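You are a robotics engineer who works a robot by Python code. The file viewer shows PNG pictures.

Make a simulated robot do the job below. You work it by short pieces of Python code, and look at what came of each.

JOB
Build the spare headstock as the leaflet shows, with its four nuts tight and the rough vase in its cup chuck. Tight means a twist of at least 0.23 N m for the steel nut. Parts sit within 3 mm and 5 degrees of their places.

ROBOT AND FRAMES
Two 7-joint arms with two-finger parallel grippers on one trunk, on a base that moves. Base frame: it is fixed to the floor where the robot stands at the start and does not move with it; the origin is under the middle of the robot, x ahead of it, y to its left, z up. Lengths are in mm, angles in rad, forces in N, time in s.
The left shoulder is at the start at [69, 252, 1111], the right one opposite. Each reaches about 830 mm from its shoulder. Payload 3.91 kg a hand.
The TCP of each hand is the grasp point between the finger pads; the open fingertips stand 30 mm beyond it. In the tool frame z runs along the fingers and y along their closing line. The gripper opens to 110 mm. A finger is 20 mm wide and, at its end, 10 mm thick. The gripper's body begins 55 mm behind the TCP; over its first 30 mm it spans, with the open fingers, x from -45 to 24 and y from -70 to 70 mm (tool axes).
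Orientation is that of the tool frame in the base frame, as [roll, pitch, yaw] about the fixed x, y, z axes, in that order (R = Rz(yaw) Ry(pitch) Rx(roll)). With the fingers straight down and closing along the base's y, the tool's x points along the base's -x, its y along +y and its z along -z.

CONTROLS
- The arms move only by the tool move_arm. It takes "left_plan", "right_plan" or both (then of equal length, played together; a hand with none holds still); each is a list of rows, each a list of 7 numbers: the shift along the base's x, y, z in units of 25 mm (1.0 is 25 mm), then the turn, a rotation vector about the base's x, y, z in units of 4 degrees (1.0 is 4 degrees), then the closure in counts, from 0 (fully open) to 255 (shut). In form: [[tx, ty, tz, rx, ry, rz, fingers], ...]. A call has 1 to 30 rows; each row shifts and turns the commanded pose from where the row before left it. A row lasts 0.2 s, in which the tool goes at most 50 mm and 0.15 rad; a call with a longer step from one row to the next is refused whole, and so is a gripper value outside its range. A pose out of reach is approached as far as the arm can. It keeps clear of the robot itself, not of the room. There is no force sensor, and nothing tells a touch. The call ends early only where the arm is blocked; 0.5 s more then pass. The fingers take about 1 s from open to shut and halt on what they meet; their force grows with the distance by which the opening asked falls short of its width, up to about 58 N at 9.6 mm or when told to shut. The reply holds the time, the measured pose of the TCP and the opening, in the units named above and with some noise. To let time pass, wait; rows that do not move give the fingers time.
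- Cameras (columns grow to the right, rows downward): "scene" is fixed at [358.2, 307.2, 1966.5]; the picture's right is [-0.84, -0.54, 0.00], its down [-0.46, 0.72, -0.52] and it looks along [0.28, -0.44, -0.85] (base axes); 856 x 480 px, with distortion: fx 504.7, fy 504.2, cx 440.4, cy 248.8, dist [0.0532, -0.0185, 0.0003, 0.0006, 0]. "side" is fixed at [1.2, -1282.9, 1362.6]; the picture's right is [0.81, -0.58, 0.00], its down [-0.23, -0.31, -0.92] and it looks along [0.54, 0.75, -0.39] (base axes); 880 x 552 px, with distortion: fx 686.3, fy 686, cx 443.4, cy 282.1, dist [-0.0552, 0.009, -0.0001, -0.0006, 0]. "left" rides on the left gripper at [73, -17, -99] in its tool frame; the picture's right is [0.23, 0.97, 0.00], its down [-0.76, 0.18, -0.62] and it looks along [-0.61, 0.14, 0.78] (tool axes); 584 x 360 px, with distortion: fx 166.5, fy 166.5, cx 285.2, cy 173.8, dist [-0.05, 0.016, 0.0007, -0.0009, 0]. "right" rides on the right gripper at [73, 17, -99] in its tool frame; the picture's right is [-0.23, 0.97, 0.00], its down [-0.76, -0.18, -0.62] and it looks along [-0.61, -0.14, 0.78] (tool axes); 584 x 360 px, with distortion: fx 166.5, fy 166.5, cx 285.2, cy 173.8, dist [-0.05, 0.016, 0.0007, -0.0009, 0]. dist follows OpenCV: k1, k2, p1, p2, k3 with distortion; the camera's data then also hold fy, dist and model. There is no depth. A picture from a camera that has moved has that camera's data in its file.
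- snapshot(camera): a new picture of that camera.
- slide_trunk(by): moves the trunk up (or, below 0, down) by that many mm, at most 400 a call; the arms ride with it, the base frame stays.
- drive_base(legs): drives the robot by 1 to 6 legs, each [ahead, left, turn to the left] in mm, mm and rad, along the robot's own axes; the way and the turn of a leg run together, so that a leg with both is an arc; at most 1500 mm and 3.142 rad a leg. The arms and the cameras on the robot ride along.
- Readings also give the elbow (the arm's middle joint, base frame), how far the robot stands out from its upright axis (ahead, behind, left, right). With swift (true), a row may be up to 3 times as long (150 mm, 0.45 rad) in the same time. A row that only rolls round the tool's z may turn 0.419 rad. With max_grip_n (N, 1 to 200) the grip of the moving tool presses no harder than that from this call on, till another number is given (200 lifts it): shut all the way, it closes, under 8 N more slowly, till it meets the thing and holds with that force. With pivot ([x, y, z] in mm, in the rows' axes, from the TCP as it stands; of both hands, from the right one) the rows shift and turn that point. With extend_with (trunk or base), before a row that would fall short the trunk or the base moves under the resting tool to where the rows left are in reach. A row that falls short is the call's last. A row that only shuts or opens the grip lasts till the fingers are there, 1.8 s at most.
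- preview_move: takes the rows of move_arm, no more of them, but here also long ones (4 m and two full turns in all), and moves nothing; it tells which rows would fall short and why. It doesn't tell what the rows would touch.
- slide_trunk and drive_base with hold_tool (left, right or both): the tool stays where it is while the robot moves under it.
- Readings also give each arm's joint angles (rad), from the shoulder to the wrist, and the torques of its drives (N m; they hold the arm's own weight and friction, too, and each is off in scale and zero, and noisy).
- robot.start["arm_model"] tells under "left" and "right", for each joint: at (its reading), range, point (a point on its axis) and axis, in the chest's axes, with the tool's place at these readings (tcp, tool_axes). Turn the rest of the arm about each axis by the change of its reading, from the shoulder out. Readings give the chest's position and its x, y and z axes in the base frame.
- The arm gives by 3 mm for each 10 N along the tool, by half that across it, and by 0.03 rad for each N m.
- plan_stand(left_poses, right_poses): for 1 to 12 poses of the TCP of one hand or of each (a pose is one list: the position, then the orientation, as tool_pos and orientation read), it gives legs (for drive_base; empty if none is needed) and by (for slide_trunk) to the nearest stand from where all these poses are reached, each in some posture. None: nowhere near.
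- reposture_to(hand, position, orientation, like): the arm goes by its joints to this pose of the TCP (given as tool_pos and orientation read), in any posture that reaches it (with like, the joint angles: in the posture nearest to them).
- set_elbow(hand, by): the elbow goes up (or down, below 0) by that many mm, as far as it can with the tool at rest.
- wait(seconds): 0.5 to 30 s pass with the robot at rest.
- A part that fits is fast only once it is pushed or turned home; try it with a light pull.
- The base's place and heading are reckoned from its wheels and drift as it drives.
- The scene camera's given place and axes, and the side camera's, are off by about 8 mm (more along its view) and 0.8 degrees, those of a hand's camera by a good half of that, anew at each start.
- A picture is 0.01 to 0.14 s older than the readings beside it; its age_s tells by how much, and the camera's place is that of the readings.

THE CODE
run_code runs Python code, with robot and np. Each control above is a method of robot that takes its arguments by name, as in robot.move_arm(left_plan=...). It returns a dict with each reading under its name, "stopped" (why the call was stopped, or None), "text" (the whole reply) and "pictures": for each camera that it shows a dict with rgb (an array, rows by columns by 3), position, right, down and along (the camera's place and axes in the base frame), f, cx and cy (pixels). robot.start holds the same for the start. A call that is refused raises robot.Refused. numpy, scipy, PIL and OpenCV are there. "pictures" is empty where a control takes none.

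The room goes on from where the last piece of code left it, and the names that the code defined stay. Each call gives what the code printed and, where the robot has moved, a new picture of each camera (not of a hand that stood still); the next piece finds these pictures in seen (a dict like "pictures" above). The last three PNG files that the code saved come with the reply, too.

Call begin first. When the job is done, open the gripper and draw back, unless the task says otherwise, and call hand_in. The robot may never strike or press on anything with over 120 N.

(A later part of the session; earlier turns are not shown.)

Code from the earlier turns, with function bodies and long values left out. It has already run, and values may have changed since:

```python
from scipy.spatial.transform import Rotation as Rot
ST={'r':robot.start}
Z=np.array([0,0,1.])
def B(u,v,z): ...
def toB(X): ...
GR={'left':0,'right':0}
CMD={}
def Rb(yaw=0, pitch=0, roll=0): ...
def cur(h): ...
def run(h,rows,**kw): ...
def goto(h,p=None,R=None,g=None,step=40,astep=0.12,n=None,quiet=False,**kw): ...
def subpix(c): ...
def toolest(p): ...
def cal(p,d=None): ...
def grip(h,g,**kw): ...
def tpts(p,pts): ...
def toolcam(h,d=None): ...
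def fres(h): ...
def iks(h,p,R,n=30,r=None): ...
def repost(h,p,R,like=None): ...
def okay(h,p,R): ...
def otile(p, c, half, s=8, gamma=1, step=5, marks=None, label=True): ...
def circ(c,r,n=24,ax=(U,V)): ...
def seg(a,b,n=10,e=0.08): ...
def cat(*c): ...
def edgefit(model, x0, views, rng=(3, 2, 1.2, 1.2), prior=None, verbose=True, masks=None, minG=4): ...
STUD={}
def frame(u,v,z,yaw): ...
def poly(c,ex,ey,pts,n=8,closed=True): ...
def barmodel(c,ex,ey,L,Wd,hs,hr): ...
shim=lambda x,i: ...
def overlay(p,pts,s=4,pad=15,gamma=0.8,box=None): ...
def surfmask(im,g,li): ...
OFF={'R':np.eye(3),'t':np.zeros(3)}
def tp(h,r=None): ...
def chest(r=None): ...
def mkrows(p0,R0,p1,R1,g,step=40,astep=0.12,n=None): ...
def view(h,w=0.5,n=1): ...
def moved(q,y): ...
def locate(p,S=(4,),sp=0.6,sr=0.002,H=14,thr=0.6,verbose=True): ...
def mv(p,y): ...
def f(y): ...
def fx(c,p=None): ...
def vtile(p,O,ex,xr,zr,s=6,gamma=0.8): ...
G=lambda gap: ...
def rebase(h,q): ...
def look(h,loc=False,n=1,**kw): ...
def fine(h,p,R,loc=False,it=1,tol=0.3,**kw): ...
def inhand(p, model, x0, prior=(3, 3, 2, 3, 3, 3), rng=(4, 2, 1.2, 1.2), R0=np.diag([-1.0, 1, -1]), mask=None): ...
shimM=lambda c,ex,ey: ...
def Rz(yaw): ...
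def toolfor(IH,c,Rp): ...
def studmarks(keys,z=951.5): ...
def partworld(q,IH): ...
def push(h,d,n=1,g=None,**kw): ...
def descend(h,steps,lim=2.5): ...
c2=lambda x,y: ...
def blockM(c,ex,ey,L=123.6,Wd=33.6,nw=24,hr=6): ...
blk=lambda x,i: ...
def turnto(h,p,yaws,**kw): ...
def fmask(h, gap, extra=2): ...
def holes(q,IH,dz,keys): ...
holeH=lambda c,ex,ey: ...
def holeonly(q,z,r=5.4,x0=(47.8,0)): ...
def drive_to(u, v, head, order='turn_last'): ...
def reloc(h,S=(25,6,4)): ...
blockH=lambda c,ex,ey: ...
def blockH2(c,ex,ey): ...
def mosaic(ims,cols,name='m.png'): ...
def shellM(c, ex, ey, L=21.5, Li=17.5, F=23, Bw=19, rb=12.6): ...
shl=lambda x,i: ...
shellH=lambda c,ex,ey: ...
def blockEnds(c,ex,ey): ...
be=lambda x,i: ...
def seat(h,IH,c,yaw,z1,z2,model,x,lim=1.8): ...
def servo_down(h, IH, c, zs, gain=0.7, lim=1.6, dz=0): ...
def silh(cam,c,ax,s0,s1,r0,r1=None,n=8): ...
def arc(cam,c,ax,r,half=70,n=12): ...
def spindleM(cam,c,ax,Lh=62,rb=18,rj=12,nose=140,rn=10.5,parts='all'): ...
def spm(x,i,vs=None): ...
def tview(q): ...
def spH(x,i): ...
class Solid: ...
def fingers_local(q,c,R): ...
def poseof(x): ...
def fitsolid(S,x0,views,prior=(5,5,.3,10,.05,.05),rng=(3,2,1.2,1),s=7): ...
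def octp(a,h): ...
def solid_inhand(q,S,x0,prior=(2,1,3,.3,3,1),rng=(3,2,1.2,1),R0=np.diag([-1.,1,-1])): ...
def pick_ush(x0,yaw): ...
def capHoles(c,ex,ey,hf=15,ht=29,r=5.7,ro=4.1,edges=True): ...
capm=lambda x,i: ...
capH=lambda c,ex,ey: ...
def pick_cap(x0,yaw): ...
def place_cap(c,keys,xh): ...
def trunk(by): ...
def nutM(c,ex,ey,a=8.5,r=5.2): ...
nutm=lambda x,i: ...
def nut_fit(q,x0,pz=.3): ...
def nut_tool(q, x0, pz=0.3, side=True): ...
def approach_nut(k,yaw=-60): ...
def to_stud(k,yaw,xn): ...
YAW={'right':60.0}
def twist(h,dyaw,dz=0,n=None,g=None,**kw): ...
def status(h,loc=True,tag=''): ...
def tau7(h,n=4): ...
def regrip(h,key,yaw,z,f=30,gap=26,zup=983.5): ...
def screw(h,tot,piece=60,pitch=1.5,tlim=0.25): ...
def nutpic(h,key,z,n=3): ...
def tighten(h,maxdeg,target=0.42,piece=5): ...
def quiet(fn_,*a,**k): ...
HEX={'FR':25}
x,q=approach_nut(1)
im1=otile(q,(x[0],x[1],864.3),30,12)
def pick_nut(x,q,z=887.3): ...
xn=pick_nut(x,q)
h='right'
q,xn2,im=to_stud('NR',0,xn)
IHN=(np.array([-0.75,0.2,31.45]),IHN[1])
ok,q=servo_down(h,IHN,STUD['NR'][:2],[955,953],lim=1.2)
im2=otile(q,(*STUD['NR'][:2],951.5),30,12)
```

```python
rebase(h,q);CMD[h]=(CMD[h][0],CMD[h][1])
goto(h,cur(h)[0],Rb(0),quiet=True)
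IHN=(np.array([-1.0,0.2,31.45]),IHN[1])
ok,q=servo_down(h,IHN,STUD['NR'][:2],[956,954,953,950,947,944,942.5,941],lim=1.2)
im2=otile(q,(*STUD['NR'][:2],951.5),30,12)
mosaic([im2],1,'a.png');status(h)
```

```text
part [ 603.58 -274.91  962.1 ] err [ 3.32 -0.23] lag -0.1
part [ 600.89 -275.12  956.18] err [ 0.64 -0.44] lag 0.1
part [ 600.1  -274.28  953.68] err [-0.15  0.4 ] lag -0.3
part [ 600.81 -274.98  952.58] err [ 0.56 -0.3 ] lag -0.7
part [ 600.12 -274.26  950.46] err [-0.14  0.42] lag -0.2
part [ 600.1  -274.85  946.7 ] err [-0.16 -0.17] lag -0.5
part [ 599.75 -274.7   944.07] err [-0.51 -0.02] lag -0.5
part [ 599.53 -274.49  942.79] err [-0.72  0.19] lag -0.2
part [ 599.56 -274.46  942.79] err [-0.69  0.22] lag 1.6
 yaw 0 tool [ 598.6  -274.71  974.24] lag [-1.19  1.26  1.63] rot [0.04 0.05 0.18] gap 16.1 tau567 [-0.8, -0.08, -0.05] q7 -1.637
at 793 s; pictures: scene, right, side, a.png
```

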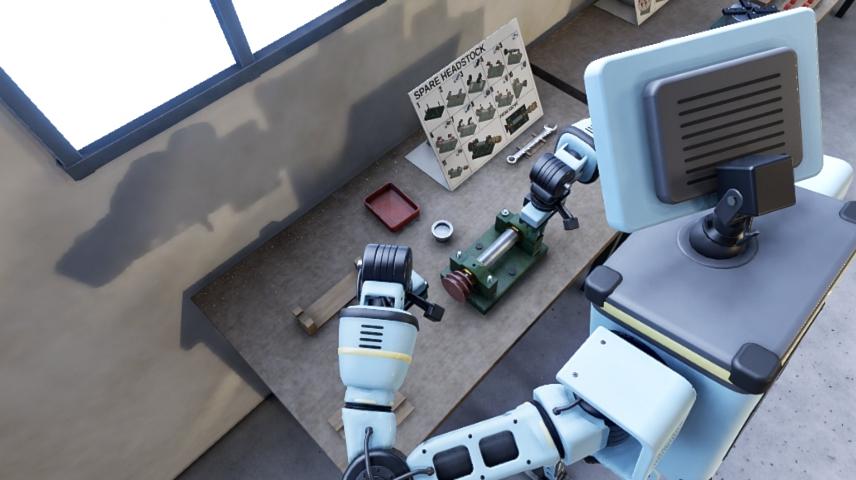

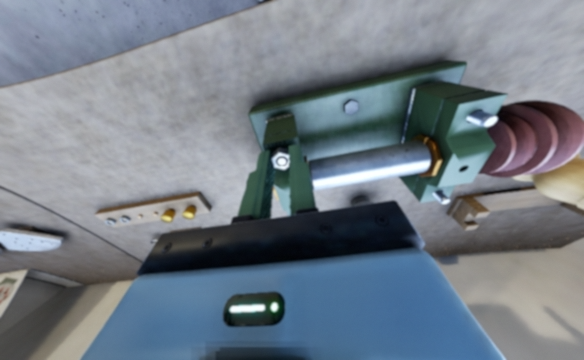

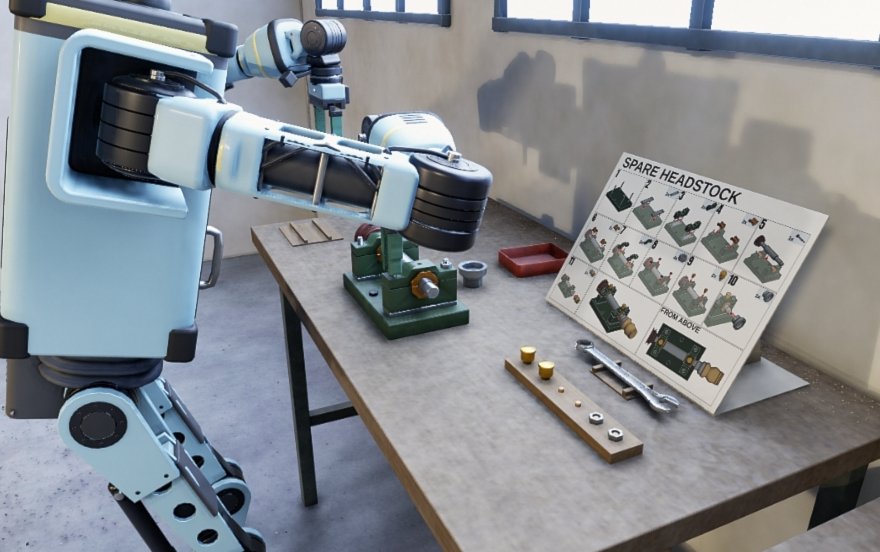

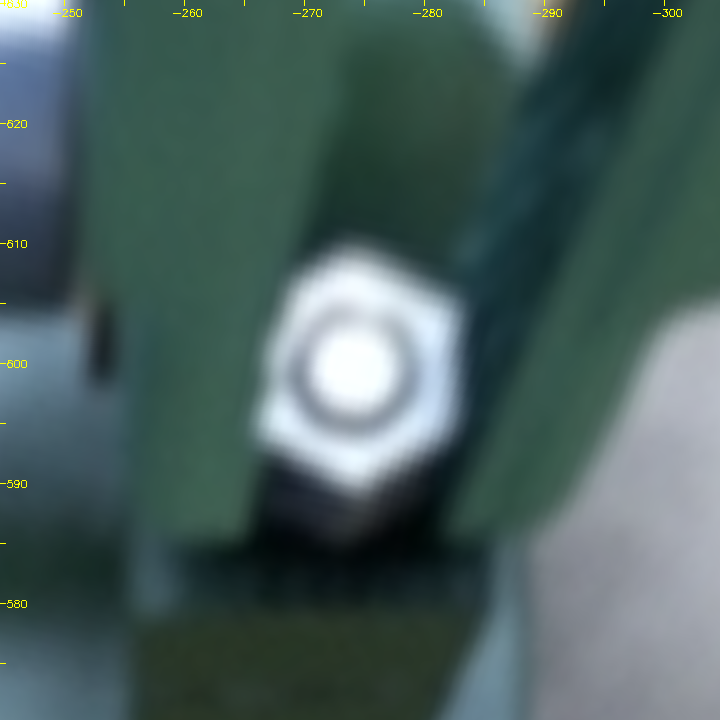

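```python
def twist_about(h,off,dyaw,dz=0):
    # off: axis position in the tool frame (x,y)
    p0,R0=cur(h);n=int(np.ceil(abs(dyaw)/8));o=np.array([off[0],off[1],0.]);c=p0+R0@o;rows=[];pp=p0
    for i in range(1,n+1):
        Ri=Rot.from_euler('z',dyaw*i/n,degrees=True).as_matrix()@R0;pi=c-Ri@o+Z*dz*i/n
        d=OFF['R'].T@(pi-pp);pp=pi;rows.append([*(d/25).tolist(),0,0,dyaw/n/4,float(GR[h])])
    r=run(h,rows);CMD[h]=(pp,Ri);YAW[h]+=dyaw
    if r['stopped'] or r['short']: print('!! short/stop');CMD.pop(h)
    return r
def start_thread(h,off):
    q=locate(view(h),verbose=False);p0,R0=cur(h);t=q['tool'][0];z0=t[2]
    goto(h,np.array([t[0],t[1],t[2]-1.3]),R0,quiet=True)
    for i in range(3):
        twist_about(h,off,-60,dz=-0.25);q=status(h)
    print('sank',z0-q['tool'][0][2])
start_thread('right',(-1.1,0.1))
```

```text
yaw -60 tool [ 599.21 -273.47  974.  ] lag [0.1  0.23 1.39] rot [-0.13  0.05  0.08] gap 16.1 tau567 [-0.33, -0.65, 0.0] q7 -0.604
 yaw -120 tool [ 600.45 -273.18  973.82] lag [0.24 0.42 1.45] rot [-0.09  0.    0.02] gap 16.1 tau567 [-0.46, -0.6, 0.03] q7 0.429
 yaw -180 tool [ 601.43 -274.05  973.51] lag [0.59 0.45 1.4 ] rot [-0.11 -0.23 -0.25] gap 16.1 tau567 [-0.27, -0.68, -0.06] q7 1.478
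sank 0.6484698848794324
at 801 s; pictures: scene, right, side
```

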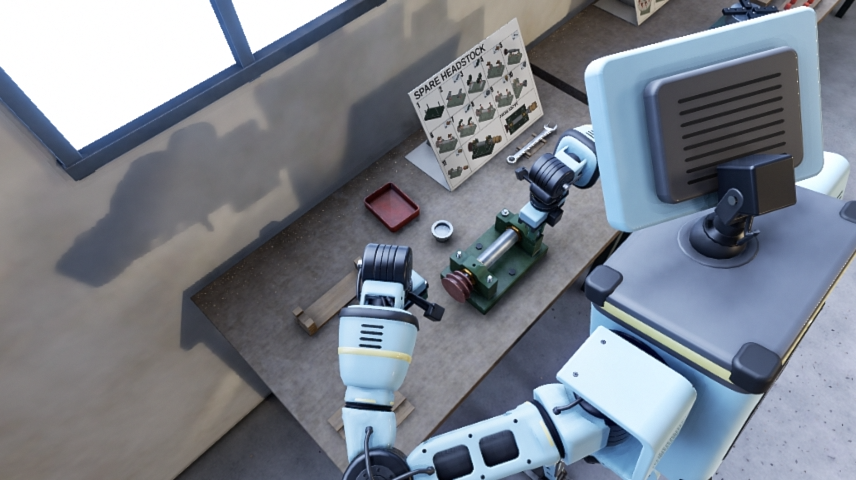

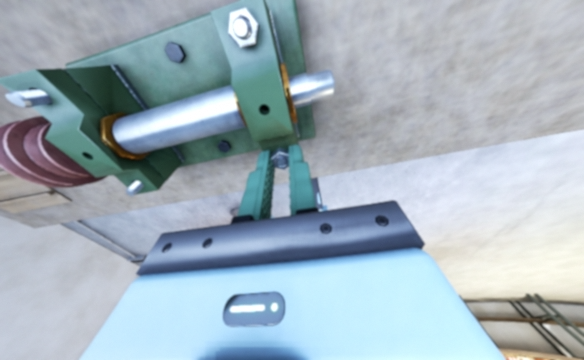

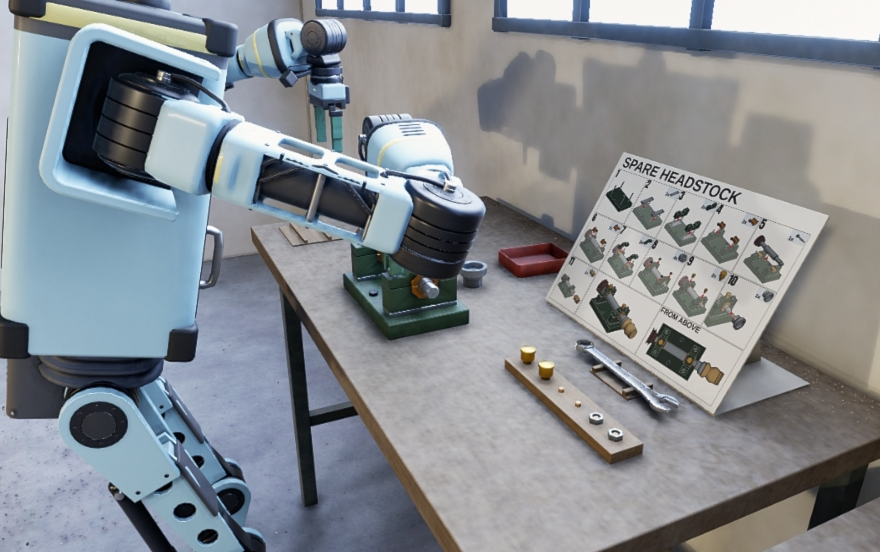

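```python
STUD['NR']=np.array([600.05,-274.45,STUD['NR'][2]])
TURN={'FR':1655,'NR':180}
def rundown(key,zs):
    h='right'
    for z in zs:
        p0,R0=cur(h)
        q=quiet(regrip,h,key,0,z,f=30,gap=25)
        z0=q['tool'][0][2];g=q['gap']
        if not 15<g<17.3: print('odd gap',g);return False
        ok=quiet(screw,h,180,piece=90,pitch=1.5,tlim=0.17)
        TURN[key]+=-YAW[h]
        status(h,tag='%d z0 %.1f'%(TURN[key],z0))
        print('   elbow',toB(np.array(ST['r']['right_elbow'])) if 'right_elbow' in ST['r'] else '')
        if not ok: return False
    return True
push('right',Z*1.2)
rundown('NR',[973.3,972.8,972.5,972.4,972.4,972.3])
```

```text
at [ 600.57 -274.93  973.8 ] lag [-0.28 -0.43  0.49] rot [-0.15 -0.11 -0.07] gap 16.1 tau [16.75, -1.28, 6.75, 3.6, -0.14, -0.51, 0.04]
360 z0 973.1 yaw -180 tool [ 600.31 -273.99  972.63] lag [0.26 0.46 0.08] rot [-0.04 -0.08 -0.42] gap 16.2 tau567 [-0.87, -0.21, -0.04] q7 1.492
   elbow [ 551.3  -574.26 1124.4 ]
540 z0 972.6 yaw -180 tool [ 600.49 -273.99  972.23] lag [0.44 0.46 0.18] rot [-0.02 -0.2   0.21] gap 16.3 tau567 [-0.58, -0.26, -0.08] q7 1.473
   elbow [ 546.88 -575.63 1120.4 ]
720 z0 972.7 yaw -180 tool [ 599.5  -274.18  972.18] lag [-0.55  0.27  0.43] rot [-0.12 -0.06 -0.05] gap 16.2 tau567 [-0.81, 0.05, -0.01] q7 1.473
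   elbow [ 547.36 -570.24 1112.9 ]
900 z0 972.9 yaw -180 tool [ 600.05 -274.21  972.23] lag [-0.    0.24  0.58] rot [-0.02  0.31  0.13] gap 16.0 tau567 [-0.47, -0.28, 0.0] q7 1.473
   elbow [ 547.   -572.55 1120.2 ]
1080 z0 972.2 yaw -180 tool [ 600.99 -273.99  971.73] lag [0.94 0.46 0.08] rot [ 0.09  0.21 -0.29] gap 16.1 tau567 [-0.71, -0.3, -0.01] q7 1.47
   elbow [ 547.24 -570.67 1112.3 ]
1260 z0 971.8 yaw -180 tool [ 600.38 -274.05  971.42] lag [ 0.33  0.4  -0.13] rot [-0.07  0.02 -0.14] gap 16.2 tau567 [-0.46, -0.43, -0.03] q7 1.48
   elbow [ 547.4 -574.1 1116.5]
at 891 s; pictures: scene, side
```

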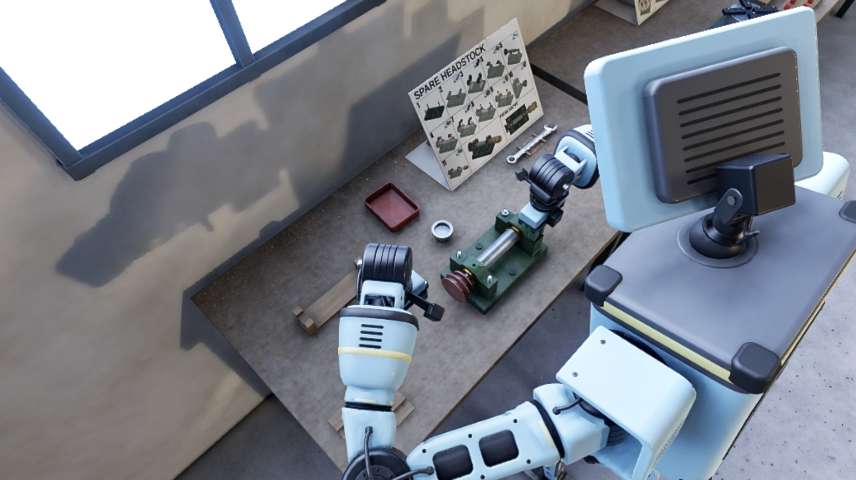

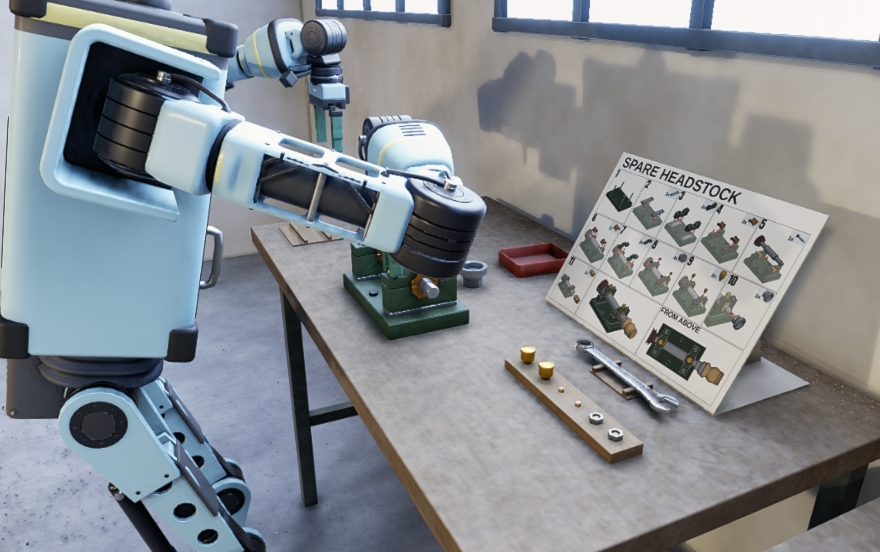

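```python
LOG={}
def snug(key,target,nmax=8,z=969.0,piece=15):
    h='right'
    for i in range(nmax):
        y0=HEX[key]%60
        if y0>35: y0-=60
        quiet(regrip,h,key,y0,z,f=200,gap=22,zup=979 if abs(y0-YAW[h])<100 else 983.5)
        g=ST['r']['right_finger_gap']
        if not 15<g<17.3: print('odd gap',g);return False
        out=[]
        while YAW[h]-piece>=-36:
            r=twist(h,-piece,dz=-1.5*piece/360,n=2);TURN[key]+=piece;HEX[key]=YAW[h]
            t0=r['right_joint torques'][6];t=(t0+2*tau7(h,2))/3;out.append('%d:%.2f'%(TURN[key],t));LOG.setdefault(key,[]).append((TURN[key],t))
            if r['stopped'] or r['short']: print('stopped');return False
            if len(LOG[key])>1 and (t+LOG[key][-2][1])/2>target or t>target+0.12: print(*out);status(h);return True
        print(*out,'gap',ST['r']['right_finger_gap'])
    return False
HEX['NR']=0
snug('NR',0.28,9)
```

```text
1275:-0.02 1290:0.01 gap 16.0
1305:0.02 1320:0.05 1335:0.07 1350:0.13 gap 15.6
1365:0.12 1380:0.22 1395:0.22 1410:0.26 gap 15.9
1425:0.27 1440:0.34
 yaw 0 tool [ 599.78 -274.7   969.3 ] lag [-0.27 -0.25  0.42] rot [-0.05  0.4   0.41] gap 16.0 tau567 [-0.09, -0.13, 0.11] q7 -1.634
at 943 s; pictures: scene, right, side
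```

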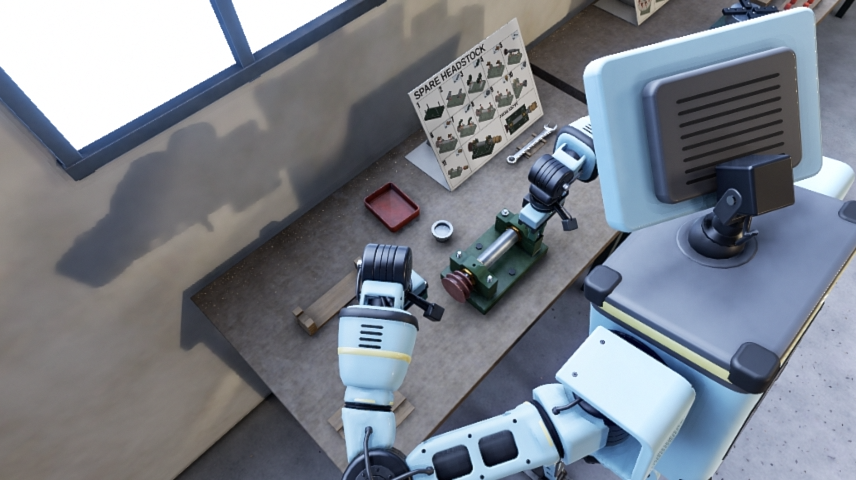

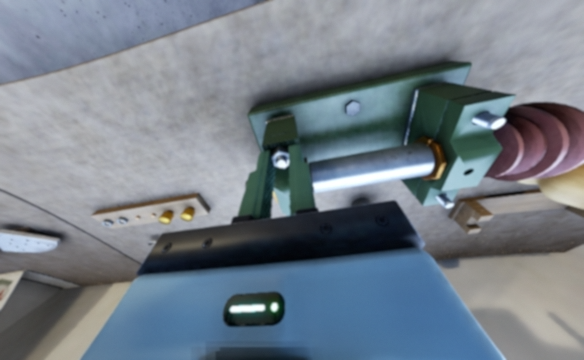

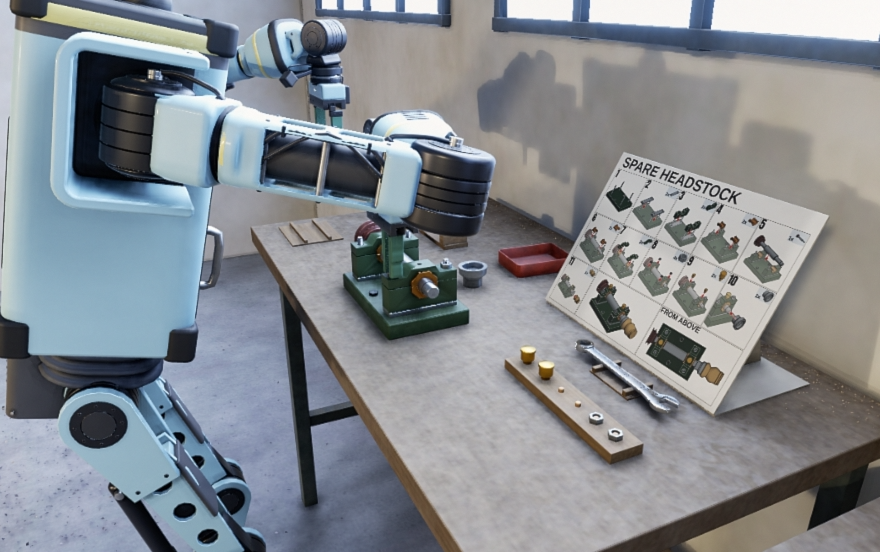

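```python
def leave(key):
    grip('right',G(22))
    goto('right',B(*STUD[key][:2],1010),step=12,quiet=True)
leave('NR')
goto('right',B(700,-540,1010),Rb(-60),step=35,quiet=True);YAW['right']=-60
x,q=approach_nut(2);print(x)
assert abs(x[0]-729)<2.5 and abs(x[1]+663.5)<3
xn=pick_nut(x,q)
```

```text
right gap 21.9
right est [ 728.28 -663.13  902.08] minus cmd [-0.77  1.17  2.08] rot [ 0.29 -0.06  0.15]
right est [ 729.13 -663.98  898.05] minus cmd [ 0.08  0.32 -1.95] rot [ 0.25 -0.03  0.11]
fit [ 729.02 -662.4   864.27   -0.37    8.46    5.18] used 40 / 40 med px 0.13
right est [ 728.31 -663.41  889.88] minus cmd [-0.71 -1.01  0.88] rot [-0.05  0.26 -0.2 ]
[ 729.02 -662.4   864.27   -0.37    8.46    5.18]
fit [ 728.78 -663.61  864.3    -0.29    8.55    5.15] used 40 / 40 med px 0.13
right est [ 730.26 -663.46  886.3 ] minus cmd [ 1.48  0.15 -1.  ] rot [-0.1  -0.44 -0.2 ]
fit [ 730.12 -662.93  864.3     0.13    8.57    5.11] used 40 / 40 med px 0.12
nut in tool [ 0.65  0.01 22.  ]
right gap 16.3
right est [ 730.35 -663.34  886.25] minus cmd [ 1.56  0.27 -1.05] rot [-0.1  -0.44 -0.19]
fit [ 0.66  0.98 21.99 -0.55] used 36 / 40 med px 0.19
gripped [ 0.66  0.98 21.99 -0.55]
right est [ 729.27 -663.79  939.15] minus cmd [ 0.49 -0.18 -0.15] rot [-0.1  -0.45 -0.18]
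fit [ 0.43  0.67 22.02 -1.1 ] used 31 / 40 med px 0.36
lifted [ 0.43  0.67 22.02 -1.1 ] gap 16.2
at 960 s; pictures: scene, right, side, a.png
```

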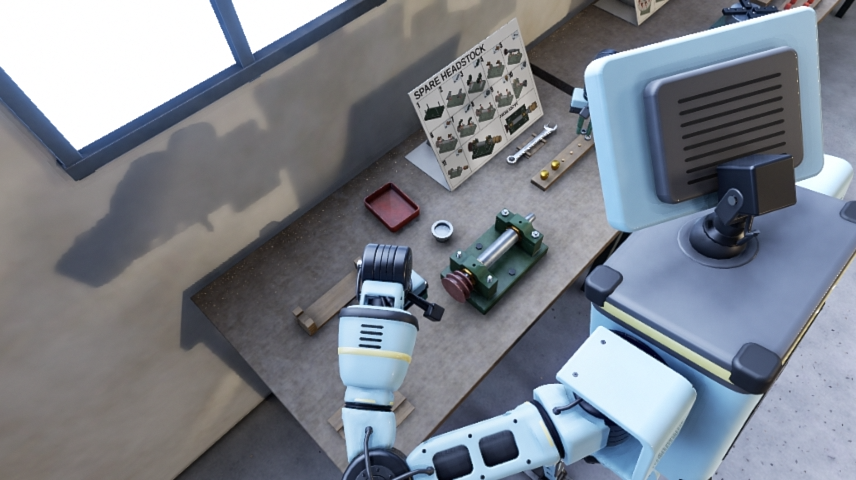

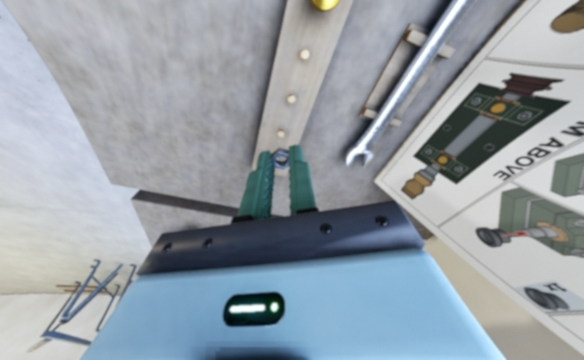

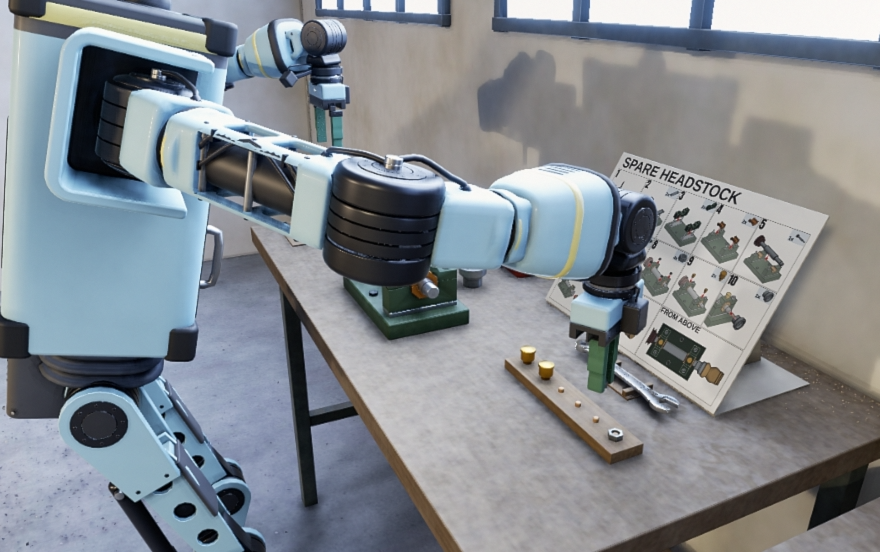

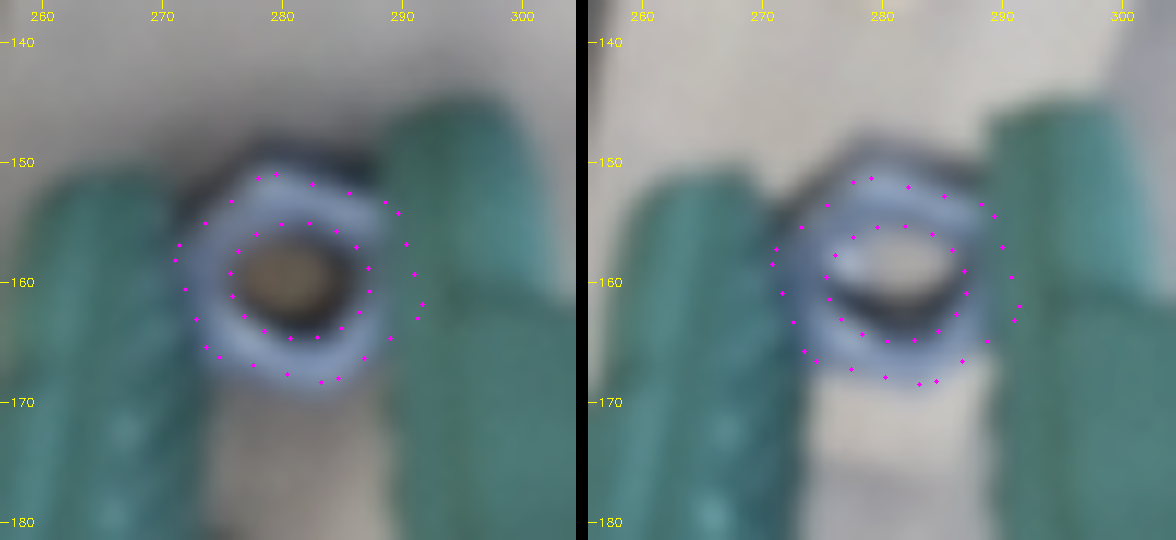

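```python
h='right'
q,xn2,im=to_stud('FL',0,xn);YAW[h]=0;print(xn2,ST['r']['right_joint angles'])
rebase(h,q);goto(h,cur(h)[0],Rb(0),quiet=True)
IHN=(np.array([0.3,0.2,30.1]),IHN[1])
ok,q=servo_down(h,IHN,STUD['FL'][:2],[957,954,953],lim=1.2)
im2=otile(q,(*STUD['FL'][:2],951.5),30,12)
mosaic([im,im2],2,'a.png')
```

```text
locate n 43 med px 0.09 shift [ 0.96 -0.76  0.2 ] rot [-0.07 -0.03  0.01] -> tool [ 697.34 -104.67  992.79]
right est [ 697.34 -104.67  992.79] minus cmd [2.09 0.05 0.79] rot [ 0.21 -0.31 -0.3 ]
fit [-0.12  0.15 22.4  -0.64] used 38 / 40 med px 0.25
[-0.12  0.15 22.4  -0.64] [1.669, -0.042, -1.525, 1.276, -1.73, 1.571, -1.827]
part [ 697.29 -104.35  962.73] err [2.03 0.37] lag 0.0
part [ 696.11 -105.59  956.71] err [ 0.85 -0.87] lag -0.2
part [ 695.11 -104.37  954.17] err [-0.15  0.36] lag -0.1
part [ 695.14 -104.4   953.16] err [-0.12  0.32] lag 0.1
at 972 s; pictures: scene, right, side, a.png
```

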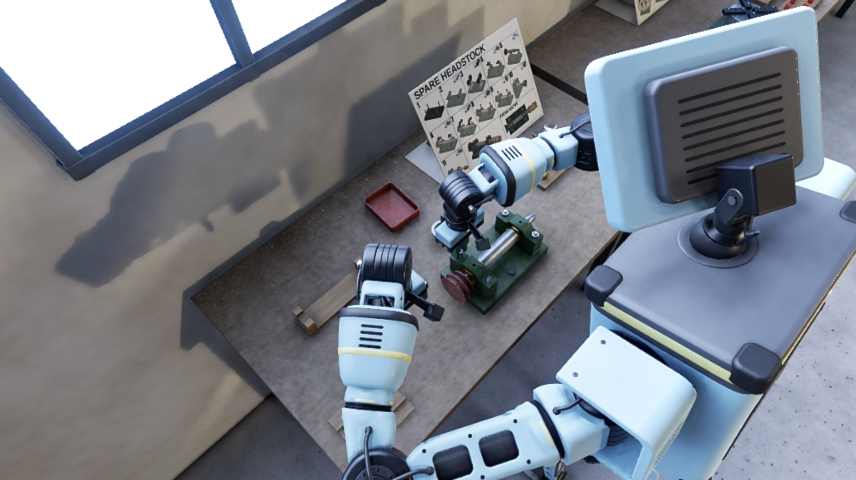

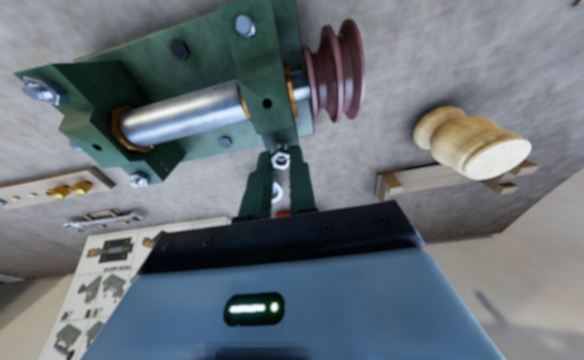

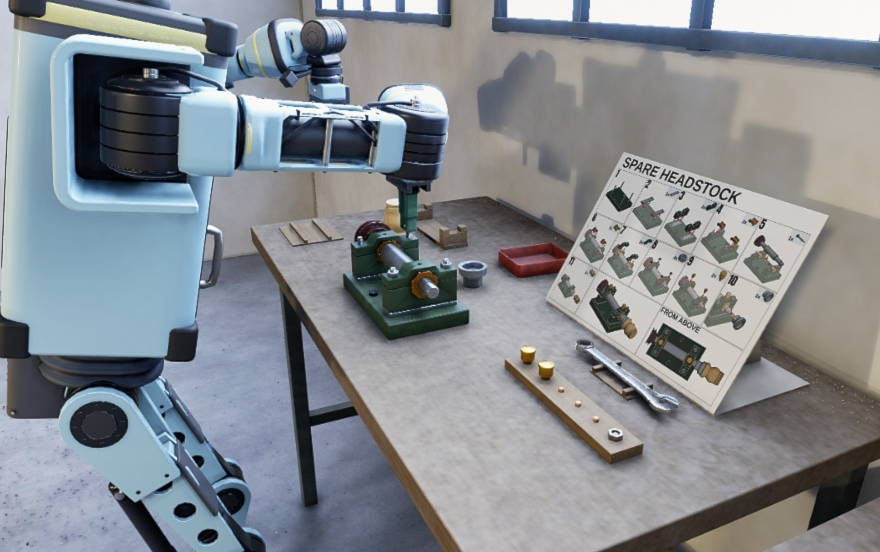

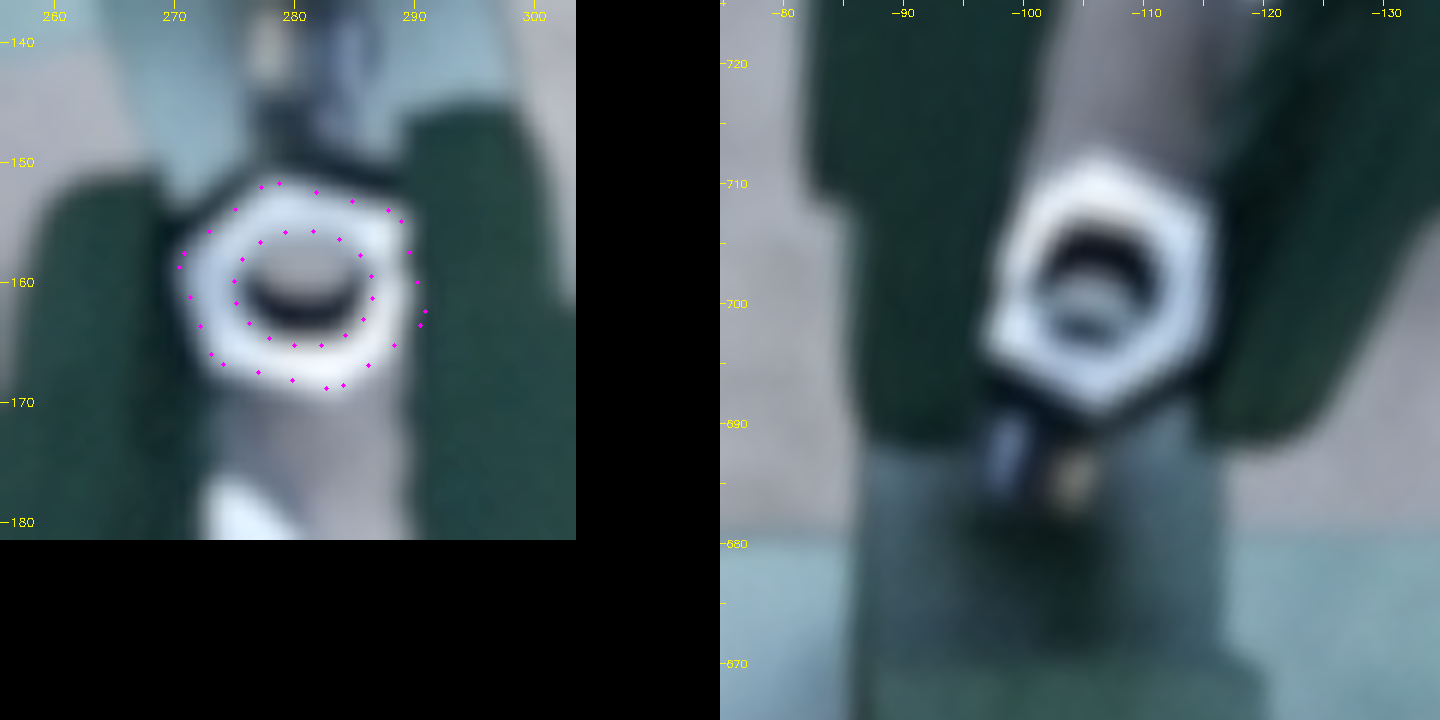

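```python
ok,q=servo_down(h,IHN,STUD['FL'][:2],[950,947,944,942.5,941,940],lim=1.2)
zb=toB(partworld(q,IHN)[0])[2];print(zb)
im2=otile(q,(*STUD['FL'][:2],951.5),30,12);mosaic([im2],1,'a.png');status(h)
if zb<944.2:
    start_thread(h,(0.2,0.1));TURN['FL']=180
```

```text
part [ 695.15 -104.33  953.13] err [-0.11  0.39] lag 0.1
part [ 695.53 -104.92  950.15] err [ 0.27 -0.2 ] lag 0.2
part [ 695.55 -105.08  946.88] err [ 0.3  -0.35] lag 0.1
part [ 695.41 -104.74  943.4 ] err [ 0.16 -0.02] lag -0.5
part [ 695.04 -104.6   943.14] err [-0.22  0.12] lag 0.1
part [ 695.05 -104.65  943.17] err [-0.21  0.07] lag 2.3
943.1688199086641
 yaw 0 tool [ 695.36 -104.78  973.22] lag [ 0.25 -0.33  2.26] rot [-0.09  0.08  0.18] gap 16.2 tau567 [-0.05, 0.0, -0.04] q7 -1.841
 yaw -60 tool [ 694.95 -104.74  972.92] lag [-0.25  0.17  1.2 ] rot [0.06 0.02 0.15] gap 16.2 tau567 [-0.06, 0.06, -0.06] q7 -0.798
 yaw -120 tool [ 695.15 -104.62  972.64] lag [0.14 0.19 1.17] rot [0.24 0.17 0.28] gap 16.2 tau567 [-0.57, -0.14, -0.03] q7 0.236
 yaw -180 tool [ 695.08 -104.38  972.57] lag [0.09 0.2  1.35] rot [ 0.23 -0.17  0.13] gap 16.2 tau567 [-0.54, -0.15, -0.02] q7 1.271
sank 0.6979747685966231
at 986 s; pictures: scene, right, side, a.png
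```

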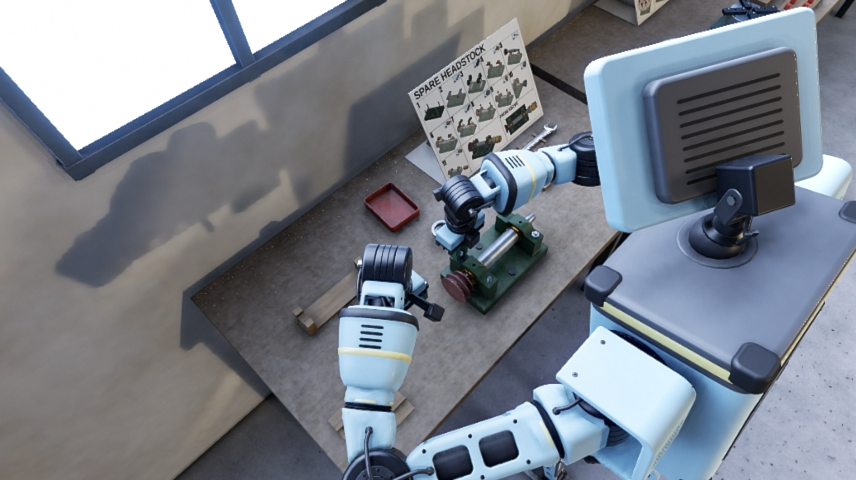

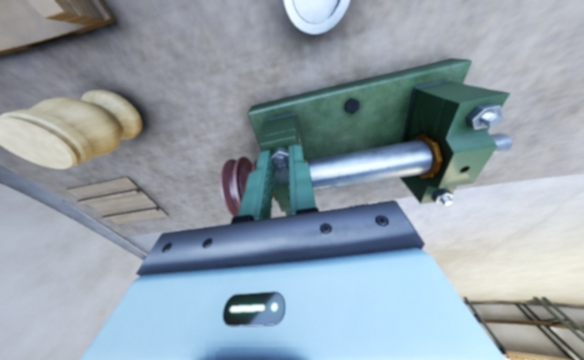

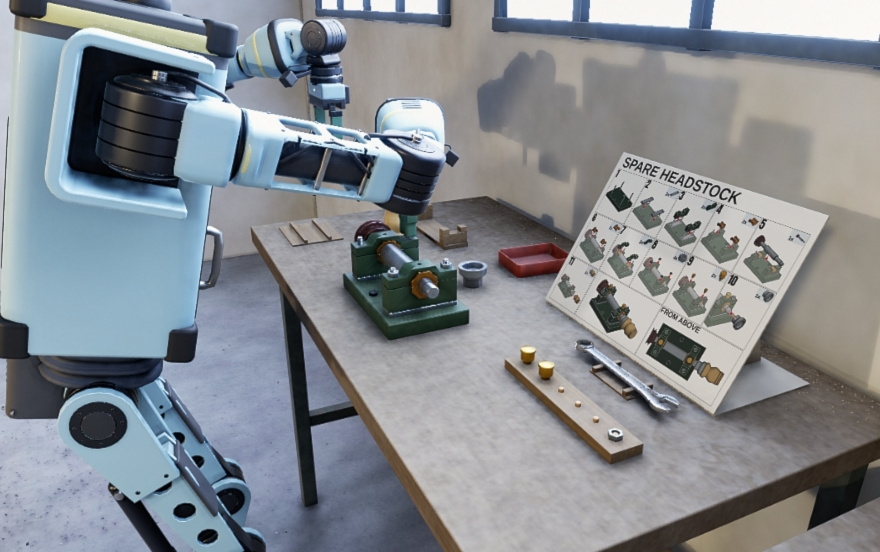

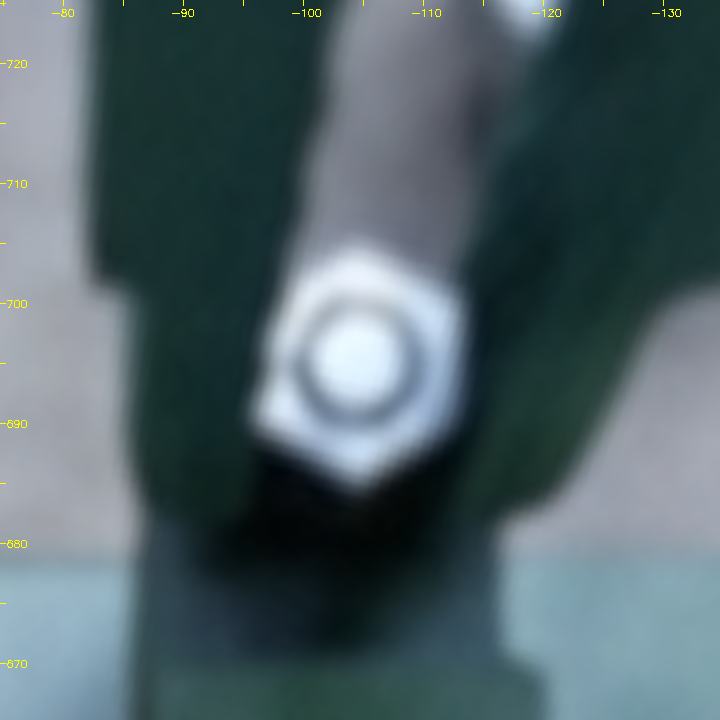

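```python
STUD['FL']=np.array([695.2,-104.6,STUD['FL'][2]])
push('right',Z*1.2)
ok=rundown('FL',[973.3,972.8,972.5,972.4,972.4,972.3])
if ok:
    HEX['FL']=0
    print(snug('FL',0.28,9))
```

```text
at [ 693.87 -105.15  971.9 ] lag [-1.12 -0.57 -0.52] rot [0.09 0.06 0.21] gap 16.2 tau [19.57, -1.61, 6.13, 3.1, -0.5, -0.03, 0.01]
360 z0 973.3 yaw -180 tool [ 695.47 -104.27  972.51] lag [ 0.27  0.33 -0.04] rot [-0.07  0.2  -0.33] gap 16.1 tau567 [-0.9, -0.28, -0.04] q7 1.272
   elbow [ 582.38 -386.68 1134.8 ]
540 z0 973.3 yaw -180 tool [ 695.61 -104.42  972.79] lag [0.41 0.18 0.74] rot [-0.06 -0.28 -0.12] gap 16.3 tau567 [-0.6, -0.52, -0.05] q7 1.271
   elbow [ 582.86 -385.47 1135.1 ]
720 z0 972.2 yaw -180 tool [ 694.65 -104.33  971.91] lag [-0.55  0.27  0.16] rot [-0.01  0.04 -0.28] gap 16.1 tau567 [-0.47, -0.44, -0.09] q7 1.265
   elbow [ 579.93 -386.65 1130.6 ]
900 z0 971.8 yaw -180 tool [ 695.76 -104.31  971.69] lag [0.56 0.29 0.04] rot [ 0.03  0.21 -0.05] gap 16.3 tau567 [0.39, -0.25, -0.07] q7 1.257
   elbow [ 578.68 -386.48 1131.8 ]
1080 z0 971.9 yaw -180 tool [ 695.23 -104.34  971.5 ] lag [ 0.03  0.26 -0.15] rot [ 0.02 -0.4  -0.34] gap 16.5 tau567 [-0.12, -0.59, -0.05] q7 1.267
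   elbow [ 580.56 -383.06 1125.  ]
1260 z0 972.2 yaw -180 tool [ 695.36 -104.19  971.92] lag [0.16 0.41 0.37] rot [-0.27 -0.42  0.08] gap 16.2 tau567 [-0.42, -0.52, 0.0] q7 1.257
   elbow [ 579.01 -387.13 1127.8 ]
1275:-0.04 1290:-0.01 gap 15.9
1305:-0.01 1320:-0.03 1335:0.01 1350:-0.01 gap 16.3
1365:-0.07 1380:-0.04 1395:-0.07 1410:-0.03 gap 16.0
1425:-0.06 1440:-0.04 1455:-0.03 1470:-0.07 gap 16.0
1485:0.01 1500:0.03 1515:0.07 1530:0.07 gap 16.1
1545:0.08 1560:0.15 1575:0.19 1590:0.25 gap 15.6
1605:0.32
 yaw 15 tool [ 695.06 -104.51  968.37] lag [-0.14  0.09 -0.57] rot [-0.3   0.03  0.51] gap 16.0 tau567 [0.26, -0.68, 0.15] q7 -2.11
True
at 1170 s; pictures: scene, right, side
```

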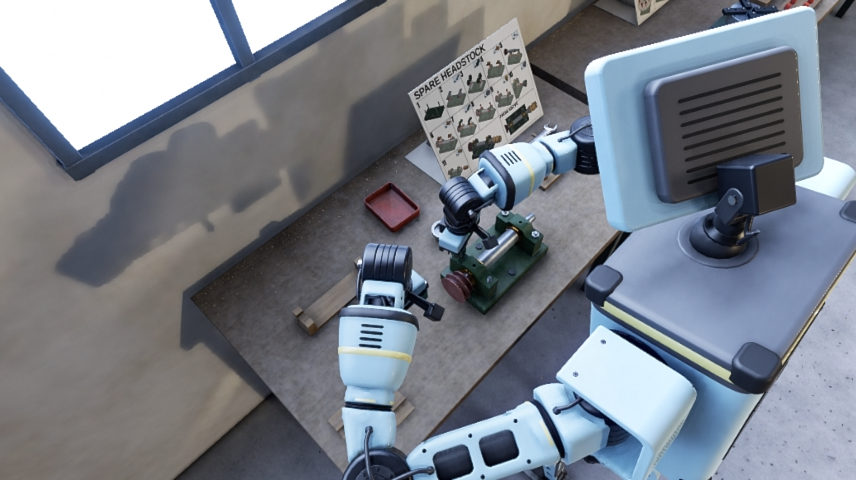

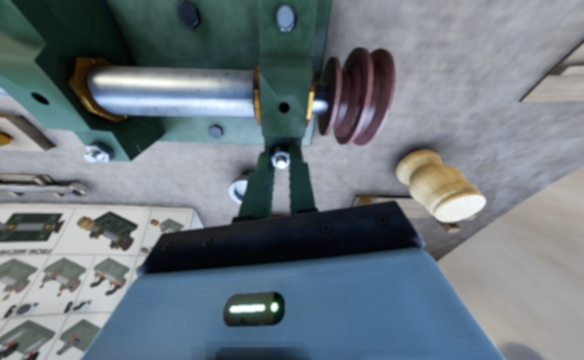

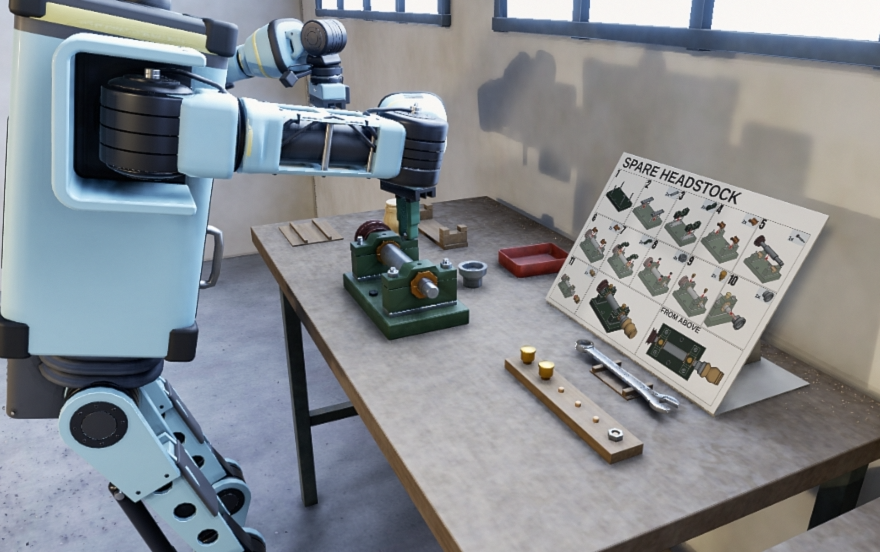

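```python
leave('FL')
goto('right',B(700,-540,1010),Rb(-60),step=35,quiet=True);YAW['right']=-60
x,q=approach_nut(3);print(x)
assert abs(x[0]-729)<2.5 and abs(x[1]+703)<3
xn=pick_nut(x,q)
```

```text
right gap 21.9
right est [ 728.3  -703.49  900.28] minus cmd [-0.75  0.51  0.28] rot [0.35 0.   0.14]
right est [ 728.75 -704.09  899.33] minus cmd [-0.3  -0.09 -0.67] rot [-0.13  0.02 -0.14]
fit [ 729.38 -704.71  864.3    -0.1     8.49    5.2 ] used 40 / 40 med px 0.12
right est [ 729.91 -703.25  889.15] minus cmd [0.53 1.46 0.15] rot [-0.16  0.01 -0.18]
[ 729.38 -704.71  864.3    -0.1     8.49    5.2 ]
fit [ 729.36 -703.33  864.34    0.09    8.64    5.19] used 40 / 40 med px 0.13
right est [ 730.2  -703.27  886.72] minus cmd [ 0.85  0.06 -0.58] rot [-0.11  0.    0.21]
fit [ 729.65 -703.15  864.32    0.34    8.62    5.17] used 40 / 40 med px 0.12
nut in tool [ 0.42 -0.39 22.4 ]
right gap 16.3
right est [ 730.21 -703.27  886.82] minus cmd [ 0.85  0.06 -0.48] rot [-0.11 -0.    0.21]
fit [ 0.43  0.78 22.53 -0.78] used 35 / 40 med px 0.17
gripped [ 0.43  0.78 22.53 -0.78]
right est [ 729.31 -703.93  938.6 ] minus cmd [-0.05 -0.6  -0.7 ] rot [-0.15 -0.03  0.26]
fit [ 0.36  1.01 22.49 -1.96] used 30 / 40 med px 0.23
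lifted [ 0.36  1.01 22.49 -1.96] gap 16.3
at 1188 s; pictures: scene, right, side, a.png
```

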